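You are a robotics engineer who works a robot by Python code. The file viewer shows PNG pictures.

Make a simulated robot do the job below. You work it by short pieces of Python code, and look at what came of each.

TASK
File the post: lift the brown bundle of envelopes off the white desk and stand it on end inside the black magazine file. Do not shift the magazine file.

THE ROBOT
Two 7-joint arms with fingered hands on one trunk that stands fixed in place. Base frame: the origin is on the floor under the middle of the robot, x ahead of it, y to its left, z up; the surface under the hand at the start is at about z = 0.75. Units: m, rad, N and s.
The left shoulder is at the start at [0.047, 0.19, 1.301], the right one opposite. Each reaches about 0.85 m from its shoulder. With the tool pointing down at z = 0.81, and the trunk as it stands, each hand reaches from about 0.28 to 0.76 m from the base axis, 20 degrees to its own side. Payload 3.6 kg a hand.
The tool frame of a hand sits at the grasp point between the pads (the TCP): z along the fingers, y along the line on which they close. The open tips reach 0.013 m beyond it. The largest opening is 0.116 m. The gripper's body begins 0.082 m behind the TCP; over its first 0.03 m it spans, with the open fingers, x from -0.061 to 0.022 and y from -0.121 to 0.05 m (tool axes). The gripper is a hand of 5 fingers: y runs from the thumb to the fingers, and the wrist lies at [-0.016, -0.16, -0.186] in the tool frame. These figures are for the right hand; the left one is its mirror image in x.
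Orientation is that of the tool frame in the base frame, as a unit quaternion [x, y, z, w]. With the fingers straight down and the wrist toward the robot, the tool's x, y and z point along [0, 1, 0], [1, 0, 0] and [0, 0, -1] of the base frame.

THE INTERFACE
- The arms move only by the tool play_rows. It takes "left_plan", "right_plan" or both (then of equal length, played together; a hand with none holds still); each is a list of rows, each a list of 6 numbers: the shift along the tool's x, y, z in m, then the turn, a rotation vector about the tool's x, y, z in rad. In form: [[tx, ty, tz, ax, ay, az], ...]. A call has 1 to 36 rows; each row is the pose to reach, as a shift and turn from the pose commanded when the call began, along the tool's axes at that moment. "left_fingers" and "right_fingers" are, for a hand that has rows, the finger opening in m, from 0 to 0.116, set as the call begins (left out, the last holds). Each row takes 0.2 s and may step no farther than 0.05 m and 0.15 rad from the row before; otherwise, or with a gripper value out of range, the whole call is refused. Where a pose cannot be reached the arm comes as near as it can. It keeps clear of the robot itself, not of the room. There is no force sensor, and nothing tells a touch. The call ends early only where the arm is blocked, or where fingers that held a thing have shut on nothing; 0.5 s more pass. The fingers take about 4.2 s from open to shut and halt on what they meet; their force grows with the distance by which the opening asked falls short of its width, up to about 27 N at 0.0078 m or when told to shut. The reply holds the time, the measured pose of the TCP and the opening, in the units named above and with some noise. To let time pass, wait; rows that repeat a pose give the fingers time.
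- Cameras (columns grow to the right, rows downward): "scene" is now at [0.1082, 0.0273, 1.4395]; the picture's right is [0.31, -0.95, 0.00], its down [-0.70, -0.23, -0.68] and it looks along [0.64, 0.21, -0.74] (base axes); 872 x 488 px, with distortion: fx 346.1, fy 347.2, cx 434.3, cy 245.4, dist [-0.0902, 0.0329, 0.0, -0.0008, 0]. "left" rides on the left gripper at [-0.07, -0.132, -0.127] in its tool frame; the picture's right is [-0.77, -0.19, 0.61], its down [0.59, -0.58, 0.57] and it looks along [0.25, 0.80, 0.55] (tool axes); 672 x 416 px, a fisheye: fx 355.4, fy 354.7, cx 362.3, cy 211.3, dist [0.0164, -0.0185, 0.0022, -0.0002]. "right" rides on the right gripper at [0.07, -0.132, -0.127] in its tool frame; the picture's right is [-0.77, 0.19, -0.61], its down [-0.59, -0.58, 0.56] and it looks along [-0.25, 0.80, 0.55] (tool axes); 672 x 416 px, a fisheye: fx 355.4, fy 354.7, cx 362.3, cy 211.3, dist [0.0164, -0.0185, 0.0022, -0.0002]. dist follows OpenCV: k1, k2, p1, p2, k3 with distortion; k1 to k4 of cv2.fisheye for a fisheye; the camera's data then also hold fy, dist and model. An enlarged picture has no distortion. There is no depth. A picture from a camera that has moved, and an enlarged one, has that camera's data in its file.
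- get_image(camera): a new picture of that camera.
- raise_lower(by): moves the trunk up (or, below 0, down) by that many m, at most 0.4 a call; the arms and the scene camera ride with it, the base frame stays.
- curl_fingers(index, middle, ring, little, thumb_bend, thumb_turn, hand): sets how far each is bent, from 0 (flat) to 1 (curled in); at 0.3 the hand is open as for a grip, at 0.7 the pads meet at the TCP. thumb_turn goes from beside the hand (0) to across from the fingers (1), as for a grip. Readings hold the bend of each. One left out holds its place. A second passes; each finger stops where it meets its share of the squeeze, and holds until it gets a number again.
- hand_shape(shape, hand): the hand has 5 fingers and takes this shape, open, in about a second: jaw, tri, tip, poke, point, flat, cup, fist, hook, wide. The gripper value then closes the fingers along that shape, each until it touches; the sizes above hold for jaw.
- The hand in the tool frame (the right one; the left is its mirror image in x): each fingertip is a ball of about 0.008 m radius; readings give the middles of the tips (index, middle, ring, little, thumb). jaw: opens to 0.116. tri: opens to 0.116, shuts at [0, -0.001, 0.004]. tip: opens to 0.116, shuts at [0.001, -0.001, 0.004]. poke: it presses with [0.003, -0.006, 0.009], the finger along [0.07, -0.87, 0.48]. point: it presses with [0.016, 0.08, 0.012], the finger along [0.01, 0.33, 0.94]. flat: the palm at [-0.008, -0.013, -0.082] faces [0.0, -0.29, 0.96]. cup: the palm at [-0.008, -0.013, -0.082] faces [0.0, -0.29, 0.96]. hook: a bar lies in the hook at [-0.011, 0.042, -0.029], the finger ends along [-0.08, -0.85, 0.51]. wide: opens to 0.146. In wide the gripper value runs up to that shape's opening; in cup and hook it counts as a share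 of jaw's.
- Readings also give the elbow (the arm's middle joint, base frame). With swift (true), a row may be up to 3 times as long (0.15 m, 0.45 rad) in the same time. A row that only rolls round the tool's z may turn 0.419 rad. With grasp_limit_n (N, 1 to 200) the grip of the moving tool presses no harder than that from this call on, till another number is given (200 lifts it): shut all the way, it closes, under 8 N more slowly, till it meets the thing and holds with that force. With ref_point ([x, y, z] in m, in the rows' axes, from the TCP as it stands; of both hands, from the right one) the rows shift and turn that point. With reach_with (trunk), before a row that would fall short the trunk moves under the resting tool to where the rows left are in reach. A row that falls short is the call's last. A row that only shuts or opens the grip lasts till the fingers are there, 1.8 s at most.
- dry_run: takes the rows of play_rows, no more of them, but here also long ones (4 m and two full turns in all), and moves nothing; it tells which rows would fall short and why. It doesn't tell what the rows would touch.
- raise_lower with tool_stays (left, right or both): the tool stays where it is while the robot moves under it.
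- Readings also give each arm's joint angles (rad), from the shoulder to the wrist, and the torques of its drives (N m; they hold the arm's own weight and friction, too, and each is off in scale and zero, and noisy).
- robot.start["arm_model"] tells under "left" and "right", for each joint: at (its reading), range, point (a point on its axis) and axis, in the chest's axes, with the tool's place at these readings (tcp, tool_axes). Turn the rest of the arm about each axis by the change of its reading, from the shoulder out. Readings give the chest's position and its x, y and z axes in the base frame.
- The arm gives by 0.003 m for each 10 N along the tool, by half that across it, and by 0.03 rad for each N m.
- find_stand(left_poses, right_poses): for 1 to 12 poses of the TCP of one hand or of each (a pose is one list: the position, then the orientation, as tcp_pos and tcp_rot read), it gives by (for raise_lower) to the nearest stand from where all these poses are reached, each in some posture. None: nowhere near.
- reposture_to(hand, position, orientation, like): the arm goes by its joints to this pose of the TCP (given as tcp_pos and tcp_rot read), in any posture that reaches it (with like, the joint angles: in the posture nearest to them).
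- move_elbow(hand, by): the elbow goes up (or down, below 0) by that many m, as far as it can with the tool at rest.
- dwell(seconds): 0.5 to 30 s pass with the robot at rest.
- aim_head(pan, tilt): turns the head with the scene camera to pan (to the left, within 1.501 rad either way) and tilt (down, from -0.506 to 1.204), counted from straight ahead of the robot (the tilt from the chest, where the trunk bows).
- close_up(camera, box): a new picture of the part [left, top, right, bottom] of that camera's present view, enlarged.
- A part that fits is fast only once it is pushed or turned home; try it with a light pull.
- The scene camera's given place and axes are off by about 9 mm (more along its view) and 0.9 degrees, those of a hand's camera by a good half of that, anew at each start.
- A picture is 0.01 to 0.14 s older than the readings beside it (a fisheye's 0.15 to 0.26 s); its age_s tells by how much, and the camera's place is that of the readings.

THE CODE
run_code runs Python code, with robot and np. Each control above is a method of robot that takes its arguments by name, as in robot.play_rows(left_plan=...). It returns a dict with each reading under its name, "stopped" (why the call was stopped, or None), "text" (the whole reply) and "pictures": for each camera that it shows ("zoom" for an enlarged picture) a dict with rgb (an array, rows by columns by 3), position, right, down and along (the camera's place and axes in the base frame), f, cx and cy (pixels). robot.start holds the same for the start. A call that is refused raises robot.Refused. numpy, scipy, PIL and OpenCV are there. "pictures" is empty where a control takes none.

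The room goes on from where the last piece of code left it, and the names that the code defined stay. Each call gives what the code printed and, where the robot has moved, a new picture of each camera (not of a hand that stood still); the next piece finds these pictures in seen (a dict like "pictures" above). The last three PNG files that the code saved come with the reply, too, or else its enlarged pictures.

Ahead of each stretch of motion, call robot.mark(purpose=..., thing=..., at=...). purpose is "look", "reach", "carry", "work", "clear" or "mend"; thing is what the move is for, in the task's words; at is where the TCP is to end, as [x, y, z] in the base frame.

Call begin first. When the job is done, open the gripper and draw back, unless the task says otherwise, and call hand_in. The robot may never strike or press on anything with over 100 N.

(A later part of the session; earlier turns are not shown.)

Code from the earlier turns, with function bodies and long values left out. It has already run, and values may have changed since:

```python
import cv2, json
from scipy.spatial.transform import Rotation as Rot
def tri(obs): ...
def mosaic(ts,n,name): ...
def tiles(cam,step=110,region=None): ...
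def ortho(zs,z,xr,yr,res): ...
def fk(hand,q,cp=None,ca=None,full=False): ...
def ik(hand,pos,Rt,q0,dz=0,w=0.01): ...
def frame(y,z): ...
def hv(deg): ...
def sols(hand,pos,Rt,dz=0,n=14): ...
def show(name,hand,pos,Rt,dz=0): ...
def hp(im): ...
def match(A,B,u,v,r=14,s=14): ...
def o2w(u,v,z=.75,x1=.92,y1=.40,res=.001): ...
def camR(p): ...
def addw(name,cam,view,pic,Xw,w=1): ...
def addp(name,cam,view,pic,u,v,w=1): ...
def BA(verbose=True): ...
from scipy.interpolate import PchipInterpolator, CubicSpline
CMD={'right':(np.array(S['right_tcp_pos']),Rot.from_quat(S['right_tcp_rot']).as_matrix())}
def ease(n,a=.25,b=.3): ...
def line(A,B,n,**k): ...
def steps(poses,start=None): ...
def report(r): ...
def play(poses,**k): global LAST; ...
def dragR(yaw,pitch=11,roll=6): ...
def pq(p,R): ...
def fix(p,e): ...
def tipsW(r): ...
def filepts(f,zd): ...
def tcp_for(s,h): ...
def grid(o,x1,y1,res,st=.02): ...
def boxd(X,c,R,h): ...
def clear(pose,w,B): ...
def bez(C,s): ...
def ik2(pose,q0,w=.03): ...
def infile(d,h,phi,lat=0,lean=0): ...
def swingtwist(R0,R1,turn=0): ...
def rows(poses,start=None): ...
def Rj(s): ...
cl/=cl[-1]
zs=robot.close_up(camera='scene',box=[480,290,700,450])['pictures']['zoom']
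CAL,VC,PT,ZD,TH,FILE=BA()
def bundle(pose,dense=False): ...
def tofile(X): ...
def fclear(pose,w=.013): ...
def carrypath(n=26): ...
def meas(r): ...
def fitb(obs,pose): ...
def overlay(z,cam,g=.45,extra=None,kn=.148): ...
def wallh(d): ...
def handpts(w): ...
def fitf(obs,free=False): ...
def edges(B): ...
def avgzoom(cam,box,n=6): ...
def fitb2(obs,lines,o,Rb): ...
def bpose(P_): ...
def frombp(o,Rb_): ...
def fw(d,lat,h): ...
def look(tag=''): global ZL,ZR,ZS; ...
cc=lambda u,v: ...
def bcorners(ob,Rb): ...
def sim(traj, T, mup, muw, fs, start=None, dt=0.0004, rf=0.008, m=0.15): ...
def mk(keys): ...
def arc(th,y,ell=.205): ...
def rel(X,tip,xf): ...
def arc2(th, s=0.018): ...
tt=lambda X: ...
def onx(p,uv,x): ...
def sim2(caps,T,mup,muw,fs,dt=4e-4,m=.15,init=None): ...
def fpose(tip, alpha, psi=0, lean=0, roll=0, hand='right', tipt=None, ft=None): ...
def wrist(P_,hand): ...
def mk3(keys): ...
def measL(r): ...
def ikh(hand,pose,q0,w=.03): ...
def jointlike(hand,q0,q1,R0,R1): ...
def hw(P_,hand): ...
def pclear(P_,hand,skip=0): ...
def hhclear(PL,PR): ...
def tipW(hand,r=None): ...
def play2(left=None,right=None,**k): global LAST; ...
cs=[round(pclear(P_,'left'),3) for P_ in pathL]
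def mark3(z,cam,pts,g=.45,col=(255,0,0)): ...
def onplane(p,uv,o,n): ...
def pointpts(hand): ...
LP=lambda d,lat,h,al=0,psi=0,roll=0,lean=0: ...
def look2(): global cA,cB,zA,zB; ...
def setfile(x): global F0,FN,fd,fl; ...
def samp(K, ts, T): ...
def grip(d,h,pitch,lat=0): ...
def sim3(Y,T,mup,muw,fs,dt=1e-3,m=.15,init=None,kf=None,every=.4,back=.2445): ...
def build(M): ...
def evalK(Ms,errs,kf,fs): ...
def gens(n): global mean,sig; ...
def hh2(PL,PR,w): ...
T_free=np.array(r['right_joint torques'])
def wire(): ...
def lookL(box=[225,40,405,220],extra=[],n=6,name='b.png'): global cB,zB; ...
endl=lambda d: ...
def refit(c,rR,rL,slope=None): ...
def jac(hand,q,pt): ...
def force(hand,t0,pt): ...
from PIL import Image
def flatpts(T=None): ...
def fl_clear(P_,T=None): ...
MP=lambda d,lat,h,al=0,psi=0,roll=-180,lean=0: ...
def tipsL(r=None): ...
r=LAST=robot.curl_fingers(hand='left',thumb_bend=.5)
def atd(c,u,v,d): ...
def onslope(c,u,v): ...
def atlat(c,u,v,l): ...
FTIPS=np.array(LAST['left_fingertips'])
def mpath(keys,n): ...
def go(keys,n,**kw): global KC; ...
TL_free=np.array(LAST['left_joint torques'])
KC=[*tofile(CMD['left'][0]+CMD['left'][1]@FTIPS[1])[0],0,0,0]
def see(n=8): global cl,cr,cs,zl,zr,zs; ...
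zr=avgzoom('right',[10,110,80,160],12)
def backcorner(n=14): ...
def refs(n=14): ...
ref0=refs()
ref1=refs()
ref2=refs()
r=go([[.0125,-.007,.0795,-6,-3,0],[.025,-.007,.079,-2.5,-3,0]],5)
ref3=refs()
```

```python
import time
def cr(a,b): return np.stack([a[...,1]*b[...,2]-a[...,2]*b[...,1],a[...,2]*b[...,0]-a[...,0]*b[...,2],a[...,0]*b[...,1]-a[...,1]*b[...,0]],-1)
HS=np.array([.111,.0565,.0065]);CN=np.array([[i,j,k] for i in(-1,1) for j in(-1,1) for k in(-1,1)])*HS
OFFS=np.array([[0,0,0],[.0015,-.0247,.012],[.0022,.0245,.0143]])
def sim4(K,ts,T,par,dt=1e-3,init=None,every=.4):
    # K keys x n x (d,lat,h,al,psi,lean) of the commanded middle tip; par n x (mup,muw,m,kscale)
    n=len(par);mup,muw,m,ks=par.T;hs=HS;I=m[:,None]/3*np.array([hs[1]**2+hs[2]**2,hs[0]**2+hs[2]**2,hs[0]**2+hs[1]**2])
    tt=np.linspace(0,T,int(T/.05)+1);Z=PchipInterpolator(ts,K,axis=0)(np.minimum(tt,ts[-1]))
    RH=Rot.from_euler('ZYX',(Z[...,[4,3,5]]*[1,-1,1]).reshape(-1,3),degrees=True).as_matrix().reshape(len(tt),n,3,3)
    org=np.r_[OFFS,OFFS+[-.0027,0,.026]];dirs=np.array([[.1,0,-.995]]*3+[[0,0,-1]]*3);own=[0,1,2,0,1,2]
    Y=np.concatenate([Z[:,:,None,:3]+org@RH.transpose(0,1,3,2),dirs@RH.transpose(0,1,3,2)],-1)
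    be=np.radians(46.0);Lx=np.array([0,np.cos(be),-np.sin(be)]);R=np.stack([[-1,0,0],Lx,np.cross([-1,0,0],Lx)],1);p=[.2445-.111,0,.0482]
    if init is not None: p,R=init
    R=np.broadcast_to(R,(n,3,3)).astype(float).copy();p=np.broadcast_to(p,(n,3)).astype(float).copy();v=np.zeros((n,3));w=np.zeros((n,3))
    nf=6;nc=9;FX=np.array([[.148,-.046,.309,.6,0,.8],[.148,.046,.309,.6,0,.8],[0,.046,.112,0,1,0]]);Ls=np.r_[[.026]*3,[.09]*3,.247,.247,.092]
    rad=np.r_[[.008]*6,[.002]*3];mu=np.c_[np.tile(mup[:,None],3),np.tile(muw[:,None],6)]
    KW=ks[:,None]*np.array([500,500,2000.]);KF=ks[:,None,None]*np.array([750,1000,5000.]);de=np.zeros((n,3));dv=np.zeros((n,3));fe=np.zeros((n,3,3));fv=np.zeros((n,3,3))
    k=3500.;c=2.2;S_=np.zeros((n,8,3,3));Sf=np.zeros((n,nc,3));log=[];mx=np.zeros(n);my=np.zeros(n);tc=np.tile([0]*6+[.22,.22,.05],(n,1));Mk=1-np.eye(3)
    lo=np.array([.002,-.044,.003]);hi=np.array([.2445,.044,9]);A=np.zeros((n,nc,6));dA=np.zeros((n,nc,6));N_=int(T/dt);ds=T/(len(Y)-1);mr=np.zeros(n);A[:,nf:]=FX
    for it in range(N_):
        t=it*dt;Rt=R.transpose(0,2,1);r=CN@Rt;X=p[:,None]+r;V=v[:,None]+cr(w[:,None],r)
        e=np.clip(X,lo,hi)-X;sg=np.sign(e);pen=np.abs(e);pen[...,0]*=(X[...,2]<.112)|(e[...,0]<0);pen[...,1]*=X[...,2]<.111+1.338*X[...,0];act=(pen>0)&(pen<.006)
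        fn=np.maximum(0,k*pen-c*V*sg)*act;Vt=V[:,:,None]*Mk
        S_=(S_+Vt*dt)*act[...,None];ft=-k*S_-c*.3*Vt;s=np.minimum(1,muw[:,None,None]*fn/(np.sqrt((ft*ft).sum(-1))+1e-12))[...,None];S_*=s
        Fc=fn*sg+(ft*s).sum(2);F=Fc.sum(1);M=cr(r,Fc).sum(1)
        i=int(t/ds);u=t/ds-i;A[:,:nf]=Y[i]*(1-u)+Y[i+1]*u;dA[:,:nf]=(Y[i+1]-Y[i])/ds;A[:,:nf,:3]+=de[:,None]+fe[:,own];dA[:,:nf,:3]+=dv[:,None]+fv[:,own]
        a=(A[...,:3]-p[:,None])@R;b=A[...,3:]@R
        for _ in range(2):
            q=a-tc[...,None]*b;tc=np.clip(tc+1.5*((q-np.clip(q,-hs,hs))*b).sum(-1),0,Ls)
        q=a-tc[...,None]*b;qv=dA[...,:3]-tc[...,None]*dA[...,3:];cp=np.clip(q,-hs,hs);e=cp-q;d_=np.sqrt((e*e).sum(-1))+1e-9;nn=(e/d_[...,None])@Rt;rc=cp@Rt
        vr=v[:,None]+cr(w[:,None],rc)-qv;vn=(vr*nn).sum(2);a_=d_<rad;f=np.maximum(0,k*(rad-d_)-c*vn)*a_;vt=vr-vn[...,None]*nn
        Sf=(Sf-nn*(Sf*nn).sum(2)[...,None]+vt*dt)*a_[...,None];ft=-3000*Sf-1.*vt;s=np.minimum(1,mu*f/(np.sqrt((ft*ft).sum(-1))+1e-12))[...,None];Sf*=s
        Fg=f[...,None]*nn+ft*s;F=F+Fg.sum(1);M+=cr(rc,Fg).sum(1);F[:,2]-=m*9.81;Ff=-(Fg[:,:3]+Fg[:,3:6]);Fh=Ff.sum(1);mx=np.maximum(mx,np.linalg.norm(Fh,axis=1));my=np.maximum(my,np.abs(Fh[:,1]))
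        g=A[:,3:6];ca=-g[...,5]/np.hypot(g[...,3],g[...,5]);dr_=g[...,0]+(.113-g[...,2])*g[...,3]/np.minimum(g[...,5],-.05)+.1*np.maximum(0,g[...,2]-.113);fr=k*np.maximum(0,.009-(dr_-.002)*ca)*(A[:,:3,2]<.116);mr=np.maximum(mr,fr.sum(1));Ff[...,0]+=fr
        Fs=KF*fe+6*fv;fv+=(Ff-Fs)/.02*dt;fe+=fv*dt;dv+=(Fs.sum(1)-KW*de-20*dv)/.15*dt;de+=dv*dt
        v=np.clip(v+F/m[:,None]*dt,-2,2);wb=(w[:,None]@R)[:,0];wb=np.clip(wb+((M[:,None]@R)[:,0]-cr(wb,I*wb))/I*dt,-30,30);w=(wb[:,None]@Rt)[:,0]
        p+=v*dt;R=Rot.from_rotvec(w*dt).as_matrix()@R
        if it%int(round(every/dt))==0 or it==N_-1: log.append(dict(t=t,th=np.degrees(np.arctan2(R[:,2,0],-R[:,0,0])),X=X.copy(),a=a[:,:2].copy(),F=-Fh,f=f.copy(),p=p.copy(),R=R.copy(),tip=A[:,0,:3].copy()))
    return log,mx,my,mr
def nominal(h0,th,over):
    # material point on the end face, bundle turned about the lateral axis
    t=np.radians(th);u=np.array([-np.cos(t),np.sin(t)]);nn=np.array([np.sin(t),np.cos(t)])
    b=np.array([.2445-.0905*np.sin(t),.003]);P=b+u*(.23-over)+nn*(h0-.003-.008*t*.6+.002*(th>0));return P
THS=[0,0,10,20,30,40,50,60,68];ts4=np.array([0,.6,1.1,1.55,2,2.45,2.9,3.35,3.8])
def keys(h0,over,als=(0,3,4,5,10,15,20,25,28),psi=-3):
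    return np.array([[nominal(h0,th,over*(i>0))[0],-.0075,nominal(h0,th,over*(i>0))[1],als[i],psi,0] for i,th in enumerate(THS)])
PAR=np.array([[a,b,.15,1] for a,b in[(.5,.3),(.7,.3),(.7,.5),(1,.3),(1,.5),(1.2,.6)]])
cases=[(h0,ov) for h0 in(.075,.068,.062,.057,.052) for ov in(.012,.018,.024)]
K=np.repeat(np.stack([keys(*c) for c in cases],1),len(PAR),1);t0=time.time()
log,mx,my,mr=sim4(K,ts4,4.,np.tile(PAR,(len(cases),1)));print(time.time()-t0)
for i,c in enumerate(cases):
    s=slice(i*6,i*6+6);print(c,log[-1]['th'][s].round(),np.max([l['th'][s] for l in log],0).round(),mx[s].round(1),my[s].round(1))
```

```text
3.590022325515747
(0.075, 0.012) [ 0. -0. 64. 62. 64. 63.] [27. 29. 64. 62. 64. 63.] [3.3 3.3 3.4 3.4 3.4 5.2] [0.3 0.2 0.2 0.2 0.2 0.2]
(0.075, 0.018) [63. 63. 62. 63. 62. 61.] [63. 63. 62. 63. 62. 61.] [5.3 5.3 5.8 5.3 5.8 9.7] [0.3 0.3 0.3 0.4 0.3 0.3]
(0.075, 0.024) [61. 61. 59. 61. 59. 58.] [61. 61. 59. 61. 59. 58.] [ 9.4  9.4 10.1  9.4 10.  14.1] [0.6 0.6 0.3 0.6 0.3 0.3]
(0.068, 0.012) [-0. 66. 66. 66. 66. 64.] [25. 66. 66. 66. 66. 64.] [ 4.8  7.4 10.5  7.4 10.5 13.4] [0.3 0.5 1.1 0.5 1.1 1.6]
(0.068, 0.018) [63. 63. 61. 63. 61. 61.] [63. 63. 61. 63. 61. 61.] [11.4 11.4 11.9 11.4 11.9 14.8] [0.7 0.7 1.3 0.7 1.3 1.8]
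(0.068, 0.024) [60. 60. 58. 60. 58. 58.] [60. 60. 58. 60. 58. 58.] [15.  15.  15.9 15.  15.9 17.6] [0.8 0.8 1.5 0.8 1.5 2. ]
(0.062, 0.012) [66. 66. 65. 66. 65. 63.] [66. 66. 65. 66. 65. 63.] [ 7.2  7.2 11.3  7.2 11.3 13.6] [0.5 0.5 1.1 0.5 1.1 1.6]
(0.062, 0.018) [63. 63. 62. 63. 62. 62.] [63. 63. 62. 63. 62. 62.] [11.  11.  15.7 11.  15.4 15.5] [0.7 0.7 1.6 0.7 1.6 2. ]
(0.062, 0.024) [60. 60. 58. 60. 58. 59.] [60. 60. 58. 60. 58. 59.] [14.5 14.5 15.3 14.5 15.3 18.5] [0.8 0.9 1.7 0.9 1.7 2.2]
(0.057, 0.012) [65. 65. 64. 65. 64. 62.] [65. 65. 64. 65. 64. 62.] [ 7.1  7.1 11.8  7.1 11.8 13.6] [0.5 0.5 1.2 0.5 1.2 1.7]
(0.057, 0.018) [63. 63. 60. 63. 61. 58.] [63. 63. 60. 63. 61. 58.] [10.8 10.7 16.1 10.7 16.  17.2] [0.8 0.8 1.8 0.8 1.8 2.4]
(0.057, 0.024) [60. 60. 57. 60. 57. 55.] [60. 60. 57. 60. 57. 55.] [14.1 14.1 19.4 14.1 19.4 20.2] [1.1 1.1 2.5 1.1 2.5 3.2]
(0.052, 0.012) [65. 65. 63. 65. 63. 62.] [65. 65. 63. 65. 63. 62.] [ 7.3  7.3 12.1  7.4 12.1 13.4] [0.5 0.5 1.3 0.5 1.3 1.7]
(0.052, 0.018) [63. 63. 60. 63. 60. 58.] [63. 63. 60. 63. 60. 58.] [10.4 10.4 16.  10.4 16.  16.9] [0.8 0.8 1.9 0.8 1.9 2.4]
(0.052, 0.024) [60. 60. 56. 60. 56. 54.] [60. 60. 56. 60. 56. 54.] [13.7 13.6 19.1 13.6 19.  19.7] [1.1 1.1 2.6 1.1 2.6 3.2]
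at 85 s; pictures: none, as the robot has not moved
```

```python
rng=np.random.default_rng(1)
NE=16;ERR=np.c_[rng.uniform(-1,1,(NE,3))*[.003,.0015,.003],np.zeros((NE,3))];PE=np.c_[rng.uniform(.55,1.1,NE),rng.uniform(.25,.55,NE),rng.uniform(.1,.2,NE),rng.uniform(.8,1.25,NE)]
def ev(Ks):
    K=np.repeat(np.stack(Ks,1),NE,1);E=np.tile(ERR,(len(Ks),1));K=K+E;K[0,:,0]=.0135
    log,mx,my,mr=sim4(K,ts4,4.,np.tile(PE,(len(Ks),1)));rs=lambda x:x.reshape(len(Ks),-1);th=rs(log[-1]['th'])
    return (np.minimum(th,70)+25*(th>55)-1.5*np.maximum(0,rs(mx)-6.5)-2*np.maximum(0,rs(mr)-1)).mean(1),th,rs(mx),log
def keys2(x):
    h0=x[0];K=keys(h0,0,psi=x[1]);
    for i,th in enumerate(THS):
        if i: K[i,[0,2]]=nominal(h0,th,x[1+i])
    return K
mu_=np.r_[.065,-2,[.013]*8];sd=np.r_[.004,3,[.003]*8]
for it in range(5):
    Xs=mu_+sd*rng.standard_normal((20,10));Xs[0]=mu_;Xs[:,0]=np.clip(Xs[:,0],.06,.072);Xs[:,1]=np.clip(Xs[:,1],-6,4)
    sc,th,mx,log=ev([keys2(x) for x in Xs]);o=np.argsort(-sc)[:5];print(sc[0].round(1),sc[o].round(1),th[0].round(),mx[0].round());mu_=Xs[o].mean(0);sd=.6*sd+.4*Xs[o].std(0)
print(mu_,keys2(mu_))
for l in log: print(round(l['t'],1),l['th'][:3].round(),l['F'][0].round(1),l['f'][0].round(1),l['a'][0].round(3).tolist())
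```

```text
84.8 [86.7 85.9 84.8 83.6 83.5] [64. 65. 65. 63. 65. 63. 65. 65. 64. 65. 64. 66. 64. 64. 66. 65.] [12.  9.  8.  8. 12. 11.  8.  7. 11.  6.  8.  6.  9. 10. 10. 10.]
85.2 [88.6 86.5 85.2 84.9 83.4] [64. 66. 66. 64. 65. 64. 65. 65. 65. 65. 64. 67. 66. 64. 66. 65.] [11.  8.  7.  8. 12. 13.  7.  6. 11.  5.  7.  6. 10. 10. 10.  9.]
86.2 [89.  88.6 87.7 87.6 87.2] [65. 66. 66. 65. 65. 64. 66. 65. 65. 65. 65. 67. 66. 65. 67. 66.] [11.  8.  7.  8. 12. 12.  6.  6. 11.  5.  7.  6.  9.  9.  8.  9.]
88.9 [89.6 89.5 89.3 89.3 89.3] [66. 67. 67. 65. 66. 65. 66. 66. 66. 66. 66. 67. 66. 66. 67. 66.] [10.  7.  7.  7. 10. 10.  6.  5. 10.  5.  6.  6.  8.  8.  7.  8.]
89.7 [89.8 89.8 89.7 89.4 89.3] [66. 67. 67. 66. 67. 66. 67. 67. 66. 67. 66. 68. 66. 66. 67. 67.] [ 9.  8.  7.  7. 10. 10.  7.  6. 10.  6.  7.  6.  8.  7.  7.  7.]
[ 0.0641 -1.0887  0.0148  0.0181  0.0124  0.0132  0.0113  0.0107  0.0093  0.0076] [[ 0.0145 -0.0075  0.0641  0.     -1.0887  0.    ]
 [ 0.0293 -0.0075  0.0641  3.     -1.0887  0.    ]
 [ 0.0309 -0.0075  0.1011  4.     -1.0887  0.    ]
 [ 0.0301 -0.0075  0.1351  5.     -1.0887  0.    ]
 [ 0.0418 -0.0075  0.1639 10.     -1.0887  0.    ]
 [ 0.0572 -0.0075  0.1893 15.     -1.0887  0.    ]
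 [ 0.0794 -0.0075  0.2088 20.     -1.0887  0.    ]
 [ 0.1061 -0.0075  0.2231 25.     -1.0887  0.    ]
 [ 0.1305 -0.0075  0.2307 28.     -1.0887  0.    ]]
0.0 [0. 0. 0.] [-0. -0. -0.] [0. 0. 0. 0. 0. 0. 0. 0. 0.] [[0.12, -0.014, -0.005], [0.119, -0.04, 0.004]]
0.4 [0. 0. 0.] [4.8 0.  0. ] [2.6 2.2 0.  0.  0.  0.  0.  0.  0. ] [[0.118, -0.015, -0.006], [0.118, -0.041, 0.004]]
0.8 [2. 2. 2.] [ 6.2 -0.1  2. ] [3.7 2.4 0.  0.  0.  0.  0.  0.  0. ] [[0.118, -0.015, -0.006], [0.118, -0.041, 0.004]]
1.2 [11. 12. 12.] [ 4.6 -0.4  0.6] [2.8 1.6 0.  0.  0.  0.  0.  0.  0. ] [[0.118, -0.014, -0.005], [0.119, -0.04, 0.005]]
1.6 [19. 20. 20.] [ 3.4 -0.4  0.2] [2.5 0.7 0.  0.  0.  0.  0.  0.  0. ] [[0.118, -0.013, -0.004], [0.119, -0.039, 0.006]]
2.0 [27. 28. 28.] [ 4.5 -0.6 -0.5] [3.8 0.4 0.  0.  0.  0.  0.  0.  0. ] [[0.118, -0.013, -0.004], [0.119, -0.038, 0.009]]
2.4 [35. 38. 38.] [ 4.9 -0.7 -1.3] [4.8 0.  0.  0.  0.  0.  0.  0.  0. ] [[0.118, -0.012, -0.003], [0.119, -0.036, 0.013]]
2.8 [42. 46. 46.] [ 6.3 -1.  -3. ] [6.7 0.  0.  0.  0.  0.  0.  0.  0. ] [[0.117, -0.012, -0.003], [0.118, -0.034, 0.016]]
3.2 [52. 55. 55.] [ 6.1 -1.  -4.8] [7.6 0.  0.  0.  0.  0.  0.  0.  0. ] [[0.117, -0.011, -0.002], [0.12, -0.032, 0.016]]
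3.6 [62. 64. 63.] [ 4.9 -0.7 -7. ] [8.5 0.  0.  0.  0.  0.  0.  0.  0. ] [[0.117, -0.009, -0.002], [0.123, -0.029, 0.017]]
4.0 [66. 67. 67.] [ 3.8 -0.5 -7.7] [8.6 0.  0.  0.  0.  0.  0.  0.  0. ] [[0.117, -0.009, -0.001], [0.124, -0.027, 0.017]]
at 85 s; pictures: none, as the robot has not moved
```

```python
r=go([[.0137,-.0072,.079,-4,-2,0],[.0135,-.0072,.072,-4,-2,0]],4)
if force('left',TL_free,FTIPS[1])[0][2]<5: r=go([[.0135,-.0072,.0645,-3.5,-2,0]],2)
ref4=refs();Image.fromarray(np.vstack([ref3,ref4])).save('/tmp/a.png')
```

```text
stopped None t 85.9
left err [ 0.0009 -0.0014 -0.0004] [-0.0003  0.0006  0.0024] tip in file [0.0179 0.0153 0.0858]
   [0.0, 0.0, 0.0, 0.0, 0.5, 0.0] [-0.0129, 0.114, -0.0358] [1.077, 0.785, -1.314, 1.548, 1.143, -1.265, -1.84] [15.97, 4.85, 6.31, 1.8, 0.17, -0.04, -0.04]
tips [[0.0179, 0.0153, 0.0858], [0.0125, -0.0081, 0.0718], [0.0154, -0.0339, 0.083], [0.0231, -0.0581, 0.1151]] tool [[0.0107, 0.1282, -0.0318], [0.0364, 0.1168, -0.035]]
F left [ 0.8 -0.  -0.1] F right [0.7 0.9 8.2] right tcp [ 0.198  -0.0045  0.2898]
stopped None t 86.6
left err [-0.0009 -0.0012 -0.0006] [-0.0012 -0.0011  0.0025] tip in file [0.0162 0.0159 0.078 ]
   [0.0, 0.01, 0.0, 0.0, 0.5, 0.0] [-0.0129, 0.114, -0.0358] [1.066, 0.778, -1.321, 1.546, 1.121, -1.251, -1.827] [15.55, 4.6, 6.31, 1.84, 0.19, -0.16, 0.02]
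tips [[0.0162, 0.0159, 0.078], [0.0139, -0.008, 0.063], [0.0138, -0.0333, 0.0753], [0.0211, -0.0574, 0.1075]] tool [[0.0111, 0.1274, -0.0288], [0.0364, 0.1168, -0.035]]
F left [ 1.  -0.2  0.2] F right [ 0.1 -0.2  9.3] right tcp [ 0.198  -0.0045  0.2898]
at 87 s; pictures: scene, left, a.png
```

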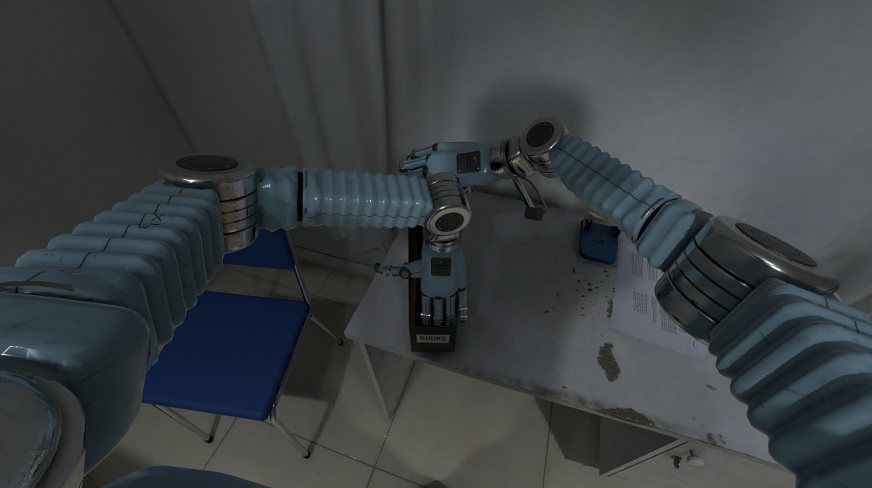

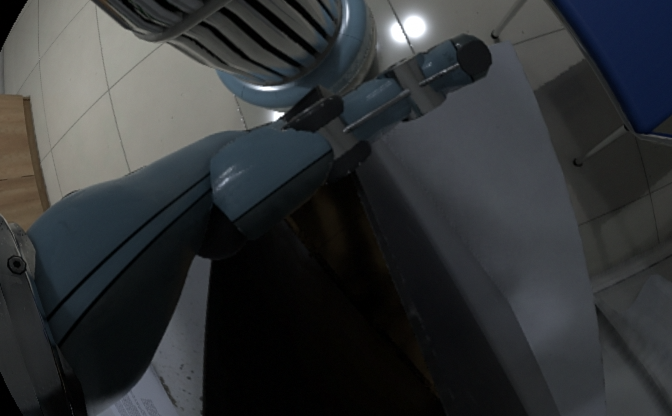

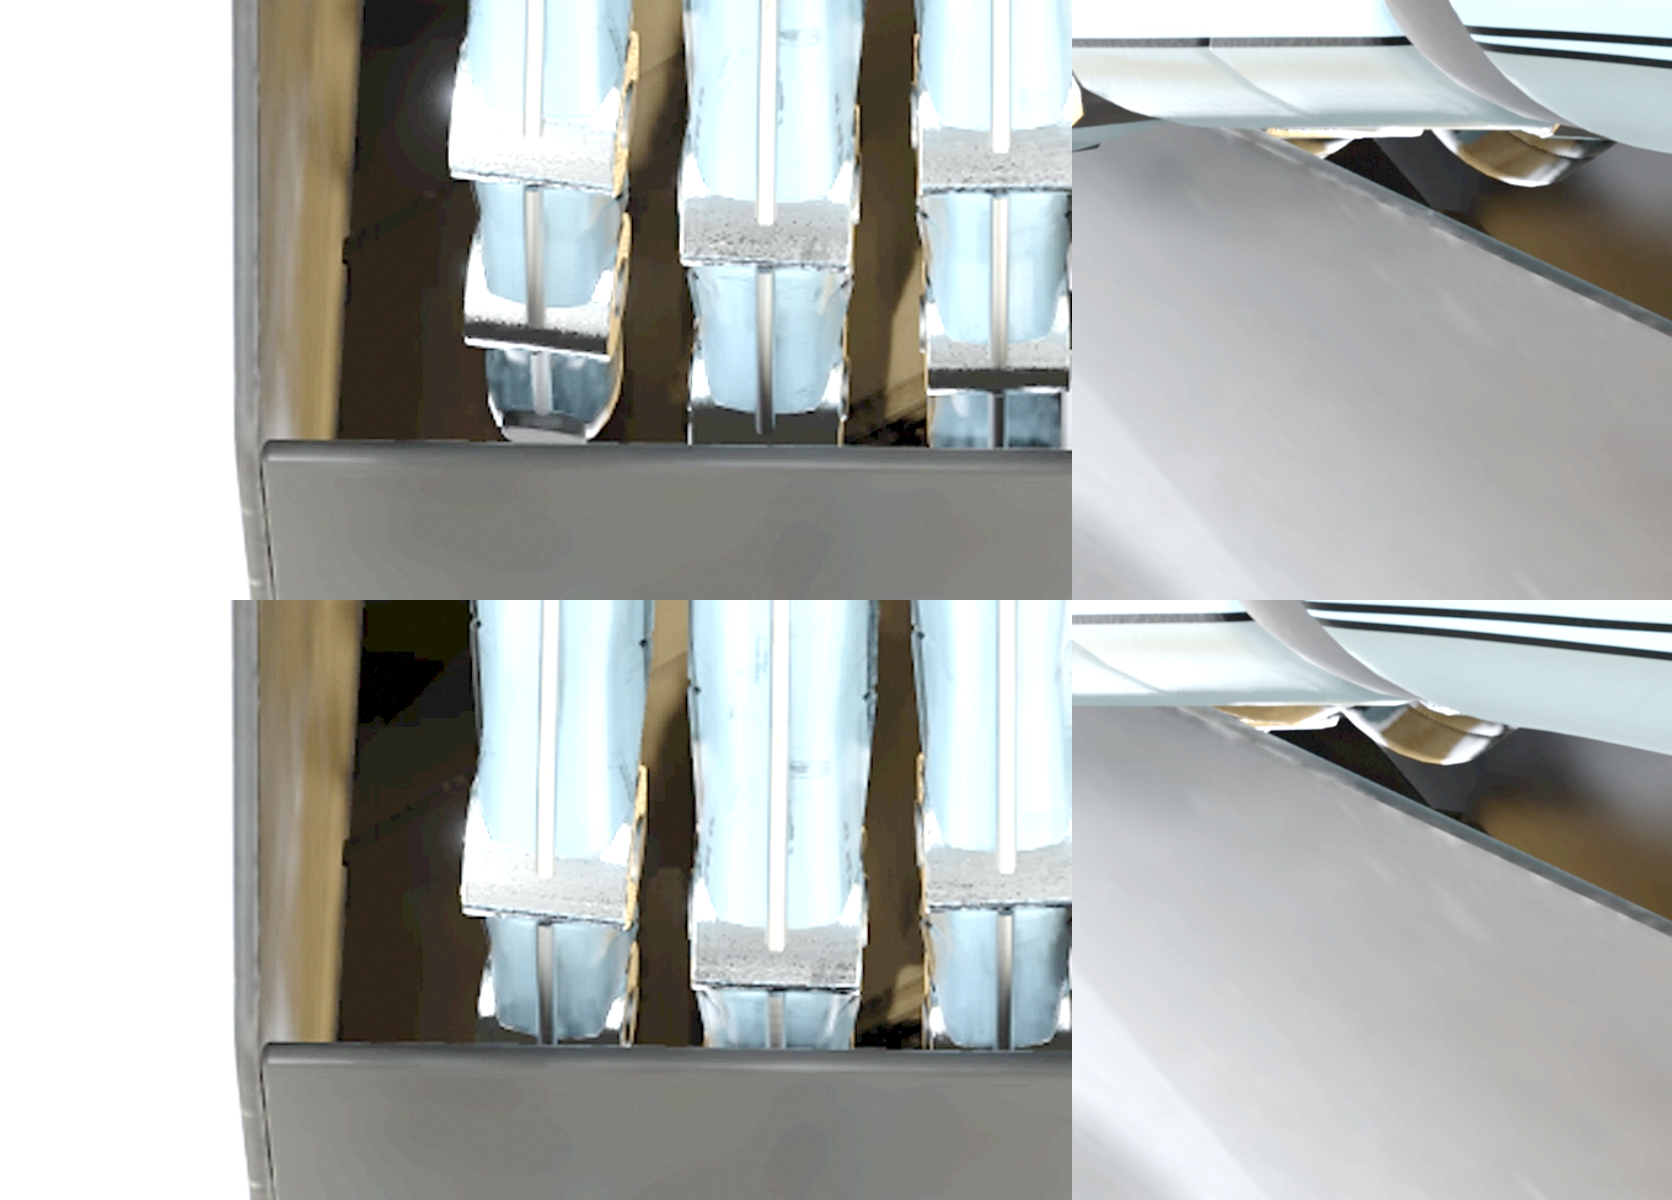

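```python
KK=np.array([KC,[.031,-.0068,.0645,3.5,-1.5,0],[.033,-.0068,.101,4,-1.5,0],[.034,-.007,.135,5,-1.5,0],[.044,-.007,.1635,10,-1.5,0],[.059,-.007,.189,15,-1.5,0],[.0808,-.007,.2085,20,-1.5,0],[.107,-.007,.223,24,-1.5,0],[.131,-.007,.2305,26,-1.5,0]])
kp=lambda k:MP(k[0],k[1],k[2],al=k[3],psi=k[4],lean=k[5])
q=np.array(LAST['left_joint angles'])
for k in KK:
    q,pts,e=ikh('left',kp(k),q);print(k[:4],q.round(2),round(e,4),fl_clear(kp(k)))
fK=PchipInterpolator([0,10,20,30,40,50,60,68],KK[1:],axis=0)
path=[kp(KK[0]+(KK[1]-KK[0])*s) for s in(.3,.7,.95,1)]+[kp(fK(t)) for t in 20*ease(8)]
print(robot.dry_run(left_plan=rows(path+[kp(fK(t)) for t in np.linspace(24,68,12)],CMD['left']))['text'])
robot.mark(purpose='mend',thing='bundle of envelopes',at=[float(v) for v in kp(KK[-1])[0]])
r=play2(left=path);KC=list(fK(20))
def rep():
    print('tips',tofile(tipsL())[:4].round(4).tolist(),'tool',LAST['left_fingertips'][:3]);print('F left',force('left',TL_free,FTIPS[1])[0].round(1),'F right',force('right',T_free,[0,0,0])[0].round(1),'right tcp',tofile(meas(LAST)[0])[0])
def see2(n=6,sb=[370,230,500,356]):
    global zs,cs,zl,cl,zr,cr_
    zs=avgzoom('scene',sb,n);cs=fix(zs,CAL['scene']);Image.fromarray(overlay(zs,'scene',.45,tipsL())).save('/tmp/a.png')
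    zl=avgzoom('left',[220,80,556,416],n);cl=fix(zl,CAL['left']);Image.fromarray(overlay(zl,'left',.4,tipsL())).save('/tmp/b.png')
    zr=avgzoom('right',[0,0,300,300],n);cr_=fix(zr,CAL['right']);Image.fromarray(overlay(zr,'right',.42,tipsL())).save('/tmp/c.png')
rep();see2()
```

```text
[ 0.0135 -0.0072  0.0645 -3.5   ] [ 1.07  0.78 -1.32  1.54  1.12 -1.25 -1.84] 0.0 (-0.0057, 66, 0.0322)
[ 0.031  -0.0068  0.0645  3.5   ] [ 1.06  0.81 -1.34  1.64  0.97 -1.25 -1.71] 0.0002 (-0.0078, 67, 0.0467)
[ 0.033  -0.0068  0.101   4.    ] [ 1.1   0.85 -1.31  1.71  1.01 -1.3  -1.7 ] 0.0001 (-0.0023, 63, 0.053)
[ 0.034 -0.007  0.135  5.   ] [ 1.15  0.89 -1.28  1.78  1.05 -1.36 -1.69] 0.0 (0.004, 40, 0.0673)
[ 0.044  -0.007   0.1635 10.    ] [ 1.18  0.93 -1.27  1.88  0.99 -1.41 -1.62] 0.0001 (0.0041, 40, 0.0696)
[ 0.059 -0.007  0.189 15.   ] [ 1.21  0.96 -1.26  1.95  0.94 -1.45 -1.57] 0.0001 (0.0053, 40, 0.0652)
[ 0.0808 -0.007   0.2085 20.    ] [ 1.24  0.97 -1.26  1.98  0.88 -1.47 -1.55] 0.0001 (0.0041, 40, 0.0585)
[ 0.107 -0.007  0.223 24.   ] [ 1.26  0.98 -1.26  1.97  0.83 -1.46 -1.55] 0.0 (0.0041, 40, 0.0538)
[ 0.131  -0.007   0.2305 26.    ] [ 1.27  0.98 -1.26  1.92  0.81 -1.44 -1.58] 0.0 (0.0008, 60, 0.0332)
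every row is in reach
left fingertips at the last pose, as now bent (base frame): [[0.543, 0.181, 0.991], [0.555, 0.159, 0.977], [0.557, 0.134, 0.988], [0.556, 0.107, 1.02], [0.491, 0.259, 1.132]]
stopped None t 89.5
left err [-0.0049 -0.0029 -0.002 ] [-0.0031  0.0235 -0.0018] tip in file [0.028  0.0166 0.1494]
   [0.0, 0.0, 0.0, 0.0, 0.5, 0.0] [-0.0129, 0.114, -0.0358] [1.152, 0.89, -1.281, 1.785, 1.072, -1.367, -1.688] [18.23, 5.76, 8.04, -0.67, -1.88, 0.25, 0.03]
tips [[0.028, 0.0166, 0.1494], [0.0171, -0.0066, 0.1346], [0.0217, -0.032, 0.1461], [0.0295, -0.0567, 0.1793]] tool [[-0.0129, 0.114, -0.0358], [0.0107, 0.1318, -0.0384], [0.0359, 0.1191, -0.0388]]
F left [-5.7  0.5  0.3] F right [6.4 1.  8.4] right tcp [ 0.2012 -0.0036  0.2902]
at 89 s; pictures: scene, left, a.png, b.png, c.png
```

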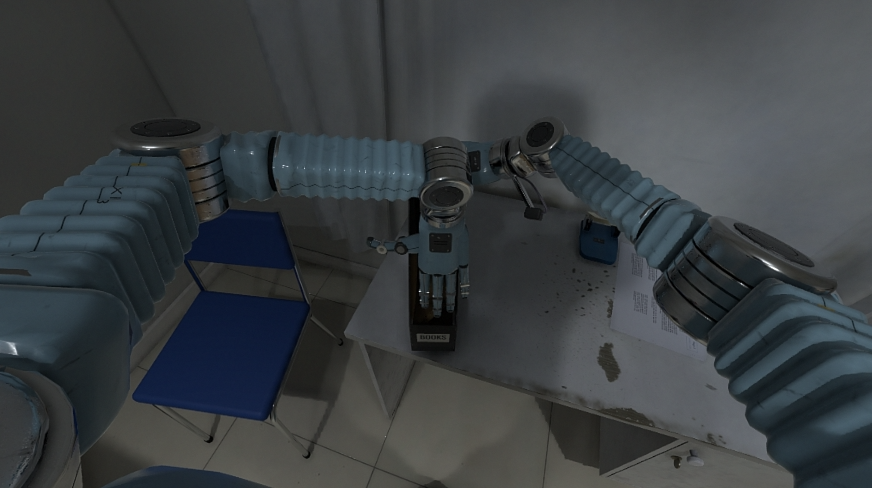

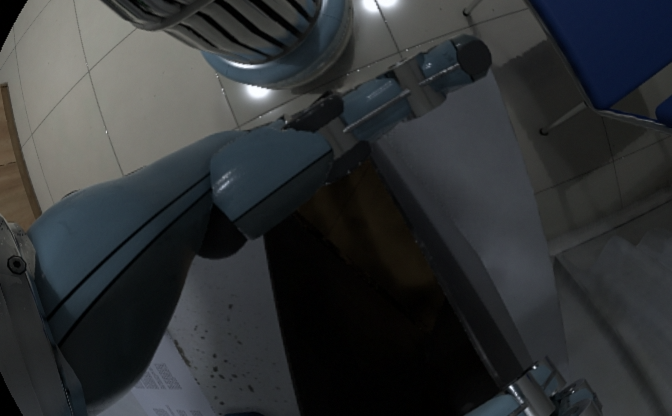

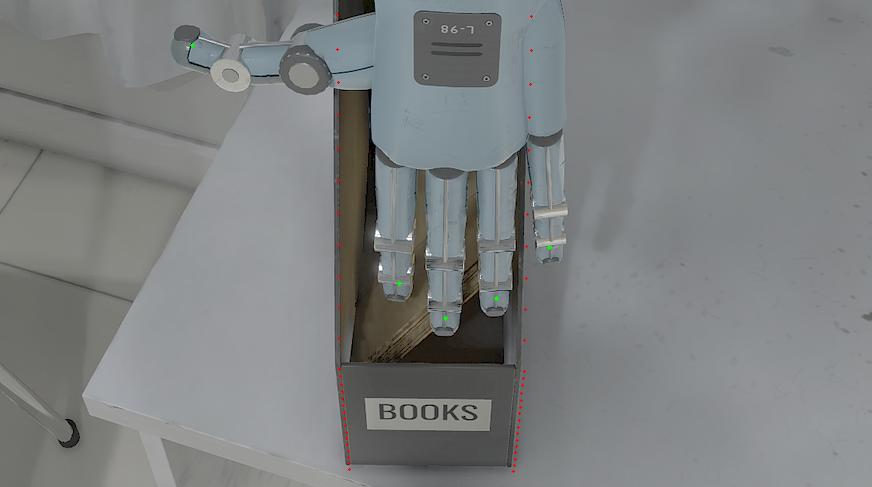

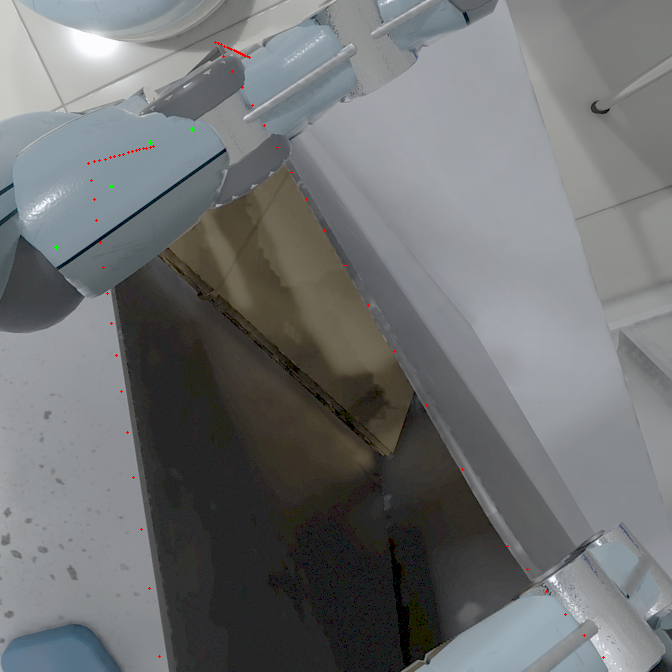

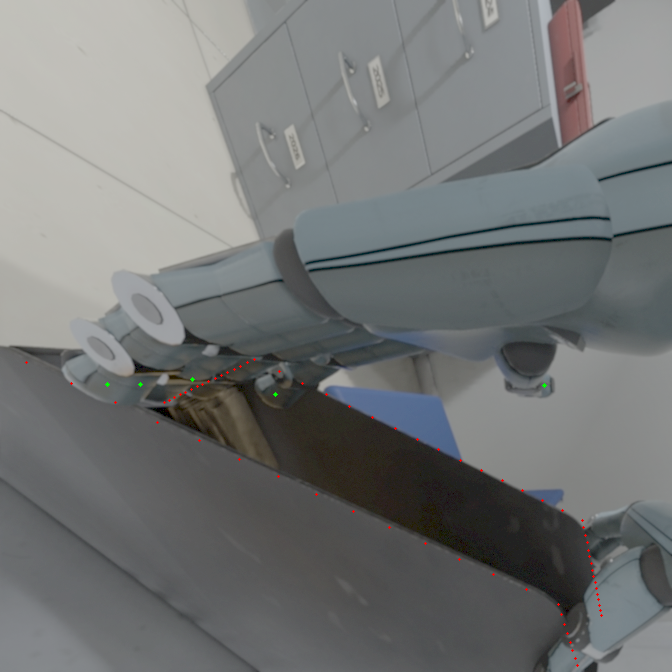

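```python
KK[4:,0]+=.003;KK[4:,1]=[-.0055,-.0045,-.004,-.004,-.004];KK[4:,3]=[8,12,16,20,25]
fK=PchipInterpolator([0,10,20,30,40,50,60,68],KK[1:],axis=0)
r=play2(left=[kp(fK(t)) for t in 20+28*ease(10)]);KC=list(fK(48));print(KC)
rep();see2(sb=[370,210,500,356])
```

```text
stopped None t 91.8
left err [-0.0035 -0.0037 -0.0026] [-0.0206  0.0406 -0.006 ] tip in file [0.0692 0.0177 0.2197]
   [0.0, 0.0, 0.0, 0.0, 0.5, 0.0] [-0.0129, 0.114, -0.0358] [1.248, 0.97, -1.229, 1.894, 1.038, -1.436, -1.651] [16.61, 6.48, 7.02, -2.25, -2.59, 0.0, -0.12]
[np.float64(0.07905530898550724), np.float64(-0.004030666666666667), np.float64(0.20505025882352942), np.float64(15.2), np.float64(-1.5), np.float64(0.0)]
tips [[0.0692, 0.0177, 0.2197], [0.0572, -0.0077, 0.2041], [0.0681, -0.0309, 0.2171], [0.0657, -0.0551, 0.2506]] tool [[-0.0129, 0.114, -0.0358], [0.0128, 0.1325, -0.0417], [0.0357, 0.1168, -0.0345]]
F left [-8.8 -0.3  4.5] F right [9.8 2.4 7. ] right tcp [ 0.2013 -0.0036  0.2902]
at 92 s; pictures: scene, left, a.png, b.png, c.png
```

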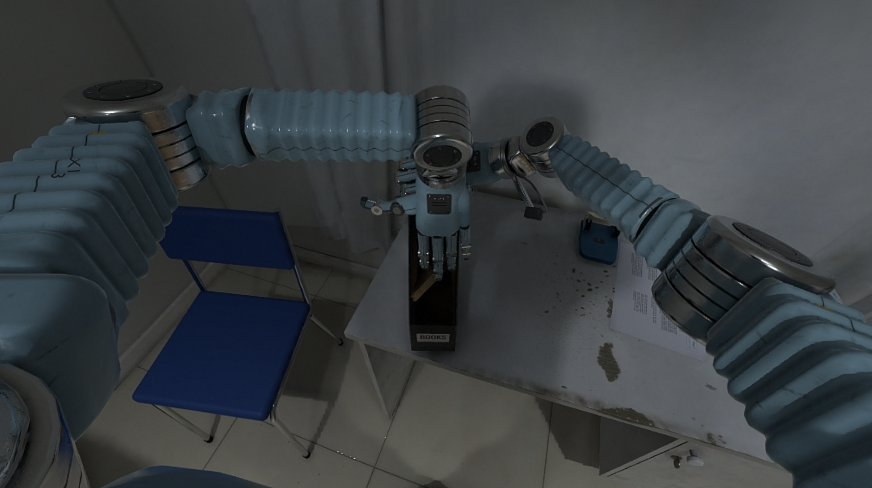

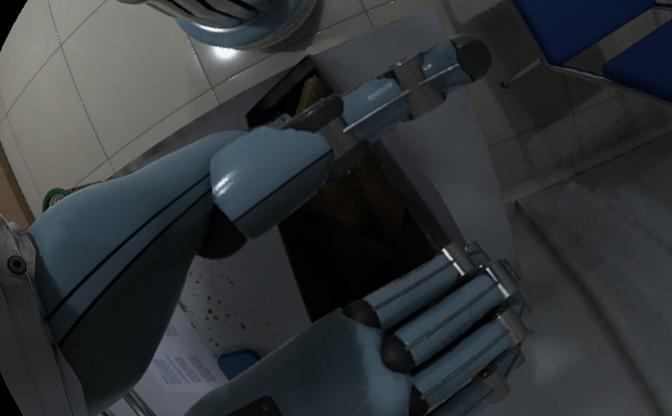

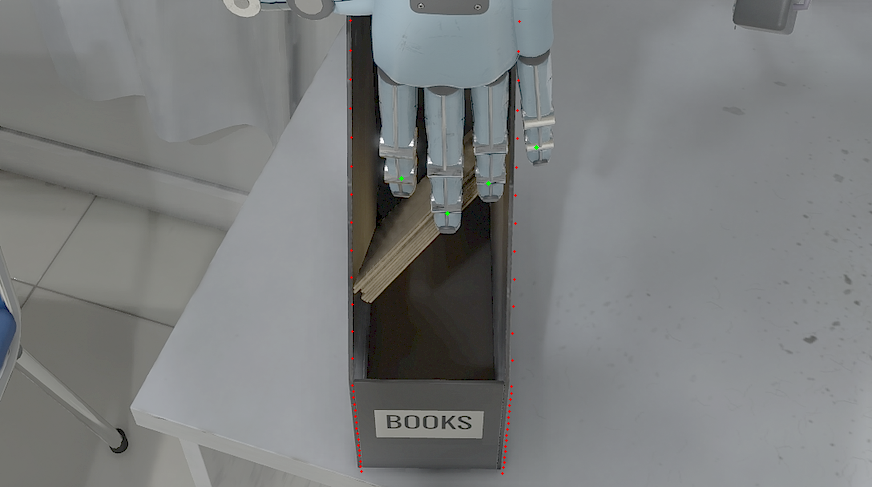

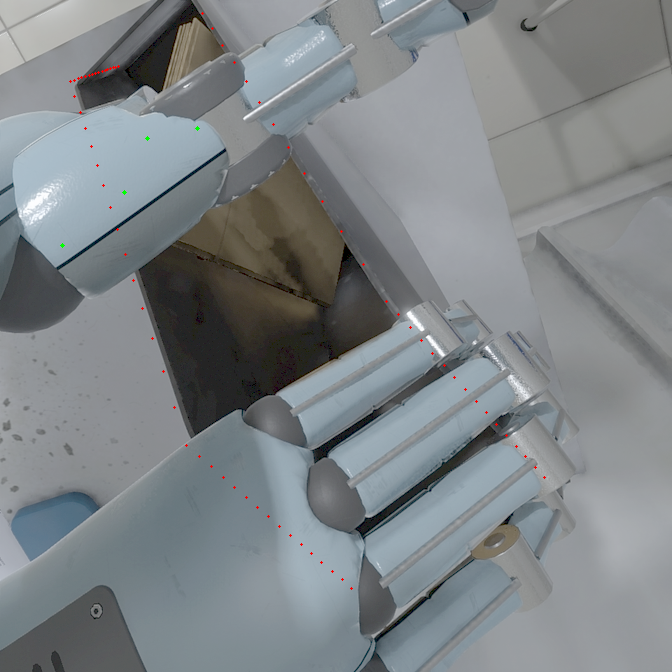

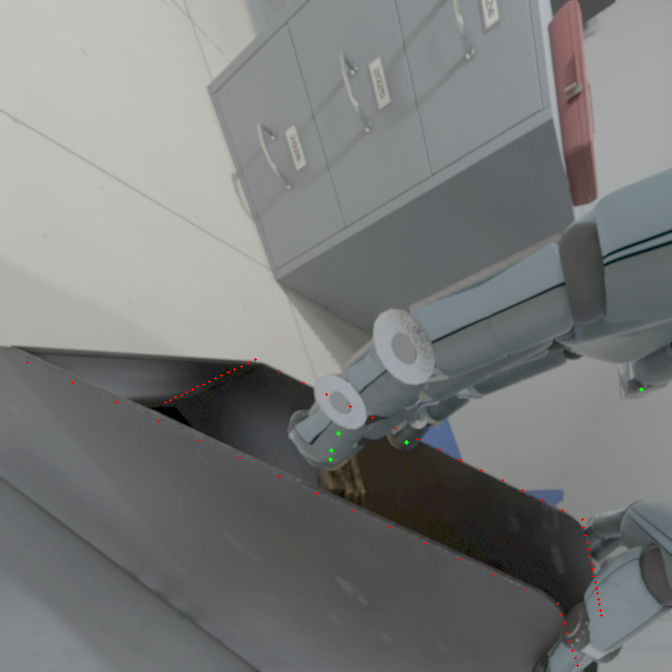

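```python
OFF=np.array([.003,.002,0,0,0,0])
past=np.array([KK[0],KK[1]-OFF*.7,KK[2]-OFF,KK[3]-OFF,KK[4]-OFF,KK[5]-OFF,np.array(KC)-OFF,np.array(KC)-OFF]);tp=np.array([0,.5,.9,1.3,1.7,2.1,2.5,2.7])
G=np.array([[1.,b,.15,c] for b in(.25,.35,.45,.55,.65) for c in(.7,.85,1,1.2)])
log,mx,my,mr=sim4(np.repeat(past[:,None],len(G),1),tp,2.7,G,every=1.3)
for g,a,b,c,d_,e in zip(G,log[1]['F'],log[-1]['F'],log[-1]['tip'],log[-1]['th'],log[-1]['a']): print(g,a.round(1),b.round(1),(c+OFF[:3]).round(4),d_.round(1),e[0].round(3))
X=log[-1]['X'][10]+OFF[:3];print(X.round(3));Xw=np.array([fw(*x) for x in X])
mosaic([cv2.resize(overlay(zs,'scene',.45,Xw)[:,192:680],(672,672)),overlay(zl,'left',.4,Xw),overlay(zr,'right',.42,Xw)],3,'/tmp/a.png')
```

```text
[1.   0.25 0.15 0.7 ] [ 2.8 -0.3  0.2] [ 2.9  0.3 -1.4] [ 0.0654 -0.0051  0.2065] 46.2 [ 0.118 -0.013 -0.003]
[1.   0.25 0.15 0.85] [ 3.4 -0.4  0.1] [ 3.3  0.3 -1.8] [ 0.066  -0.0051  0.2065] 46.3 [ 0.118 -0.013 -0.003]
[1.   0.25 0.15 1.  ] [ 3.9 -0.4  0. ] [ 3.8  0.4 -2.1] [ 0.0665 -0.0051  0.2065] 46.4 [ 0.118 -0.013 -0.003]
[1.   0.25 0.15 1.2 ] [ 4.6 -0.5 -0.1] [ 4.3  0.4 -2.6] [ 0.0671 -0.0051  0.2065] 46.4 [ 0.118 -0.013 -0.003]
[1.   0.35 0.15 0.7 ] [ 2.9 -0.3  0.3] [ 3.   0.2 -1.2] [ 0.0649 -0.005   0.2063] 46.0 [ 0.118 -0.013 -0.003]
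[1.   0.35 0.15 0.85] [ 3.4 -0.4  0.2] [ 3.5  0.3 -1.6] [ 0.0655 -0.005   0.2064] 46.1 [ 0.118 -0.013 -0.003]
[1.   0.35 0.15 1.  ] [ 4.  -0.4  0. ] [ 3.9  0.3 -1.9] [ 0.066  -0.005   0.2064] 46.1 [ 0.118 -0.013 -0.003]
[1.   0.35 0.15 1.2 ] [ 4.6 -0.5 -0.1] [ 4.5  0.4 -2.4] [ 0.0666 -0.005   0.2064] 46.2 [ 0.118 -0.013 -0.003]
[1.   0.45 0.15 0.7 ] [ 2.9 -0.3  0.3] [ 4.3 -0.6 -2.4] [ 0.0584 -0.0013  0.2075] 43.9 [ 0.118 -0.013 -0.003]
[1.   0.45 0.15 0.85] [ 3.4 -0.3  0.2] [ 5.2 -0.8 -3. ] [ 0.0587 -0.0013  0.2075] 43.9 [ 0.117 -0.013 -0.003]
[1.   0.45 0.15 1.  ] [ 4.  -0.4  0.1] [ 5.9 -0.9 -3.6] [ 0.0595 -0.0014  0.2075] 44.0 [ 0.117 -0.014 -0.003]
[1.   0.45 0.15 1.2 ] [ 4.6 -0.5 -0.1] [ 4.9 -0.2 -3. ] [ 0.0654 -0.0035  0.2068] 45.8 [ 0.117 -0.013 -0.003]
[1.   0.55 0.15 0.7 ] [ 2.9 -0.3  0.3] [ 5.3 -0.9 -2.5] [ 0.0537 -0.0003  0.2075] 42.3 [ 0.117 -0.014 -0.003]
[1.   0.55 0.15 0.85] [ 3.4 -0.3  0.2] [ 7.3 -1.1 -3.4] [ 0.0519 -0.001   0.2077] 39.4 [ 0.117 -0.014 -0.003]
[1.   0.55 0.15 1.  ] [ 3.9 -0.4  0.1] [ 8.3 -1.3 -4.1] [ 0.0526 -0.001   0.2078] 39.4 [ 0.117 -0.014 -0.003]
[1.   0.55 0.15 1.2 ] [ 4.6 -0.5 -0.1] [ 9.7 -1.5 -4.9] [ 0.0535 -0.0011  0.2078] 39.4 [ 0.116 -0.014 -0.003]
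[1.   0.65 0.15 0.7 ] [ 2.9 -0.3  0.3] [ 6.2 -0.9 -2.7] [ 0.0509 -0.0008  0.2077] 39.1 [ 0.117 -0.014 -0.003]
[1.   0.65 0.15 0.85] [ 3.4 -0.3  0.2] [ 7.3 -1.1 -3.4] [ 0.0517 -0.0009  0.2078] 39.2 [ 0.117 -0.014 -0.003]
[1.   0.65 0.15 1.  ] [ 3.9 -0.4  0.1] [ 8.4 -1.3 -4.1] [ 0.0525 -0.001   0.2078] 39.2 [ 0.117 -0.014 -0.003]
[1.   0.65 0.15 1.2 ] [ 4.6 -0.4 -0.1] [ 9.8 -1.5 -4.9] [ 0.0534 -0.0011  0.2078] 39.3 [ 0.116 -0.014 -0.003]
[[ 0.249 -0.031  0.077]
 [ 0.244 -0.042  0.073]
 [ 0.185  0.03   0.007]
 [ 0.18   0.019  0.003]
 [ 0.09  -0.022  0.231]
 [ 0.084 -0.033  0.227]
 [ 0.026  0.039  0.161]
 [ 0.02   0.028  0.156]]
at 92 s; pictures: none, as the robot has not moved
```

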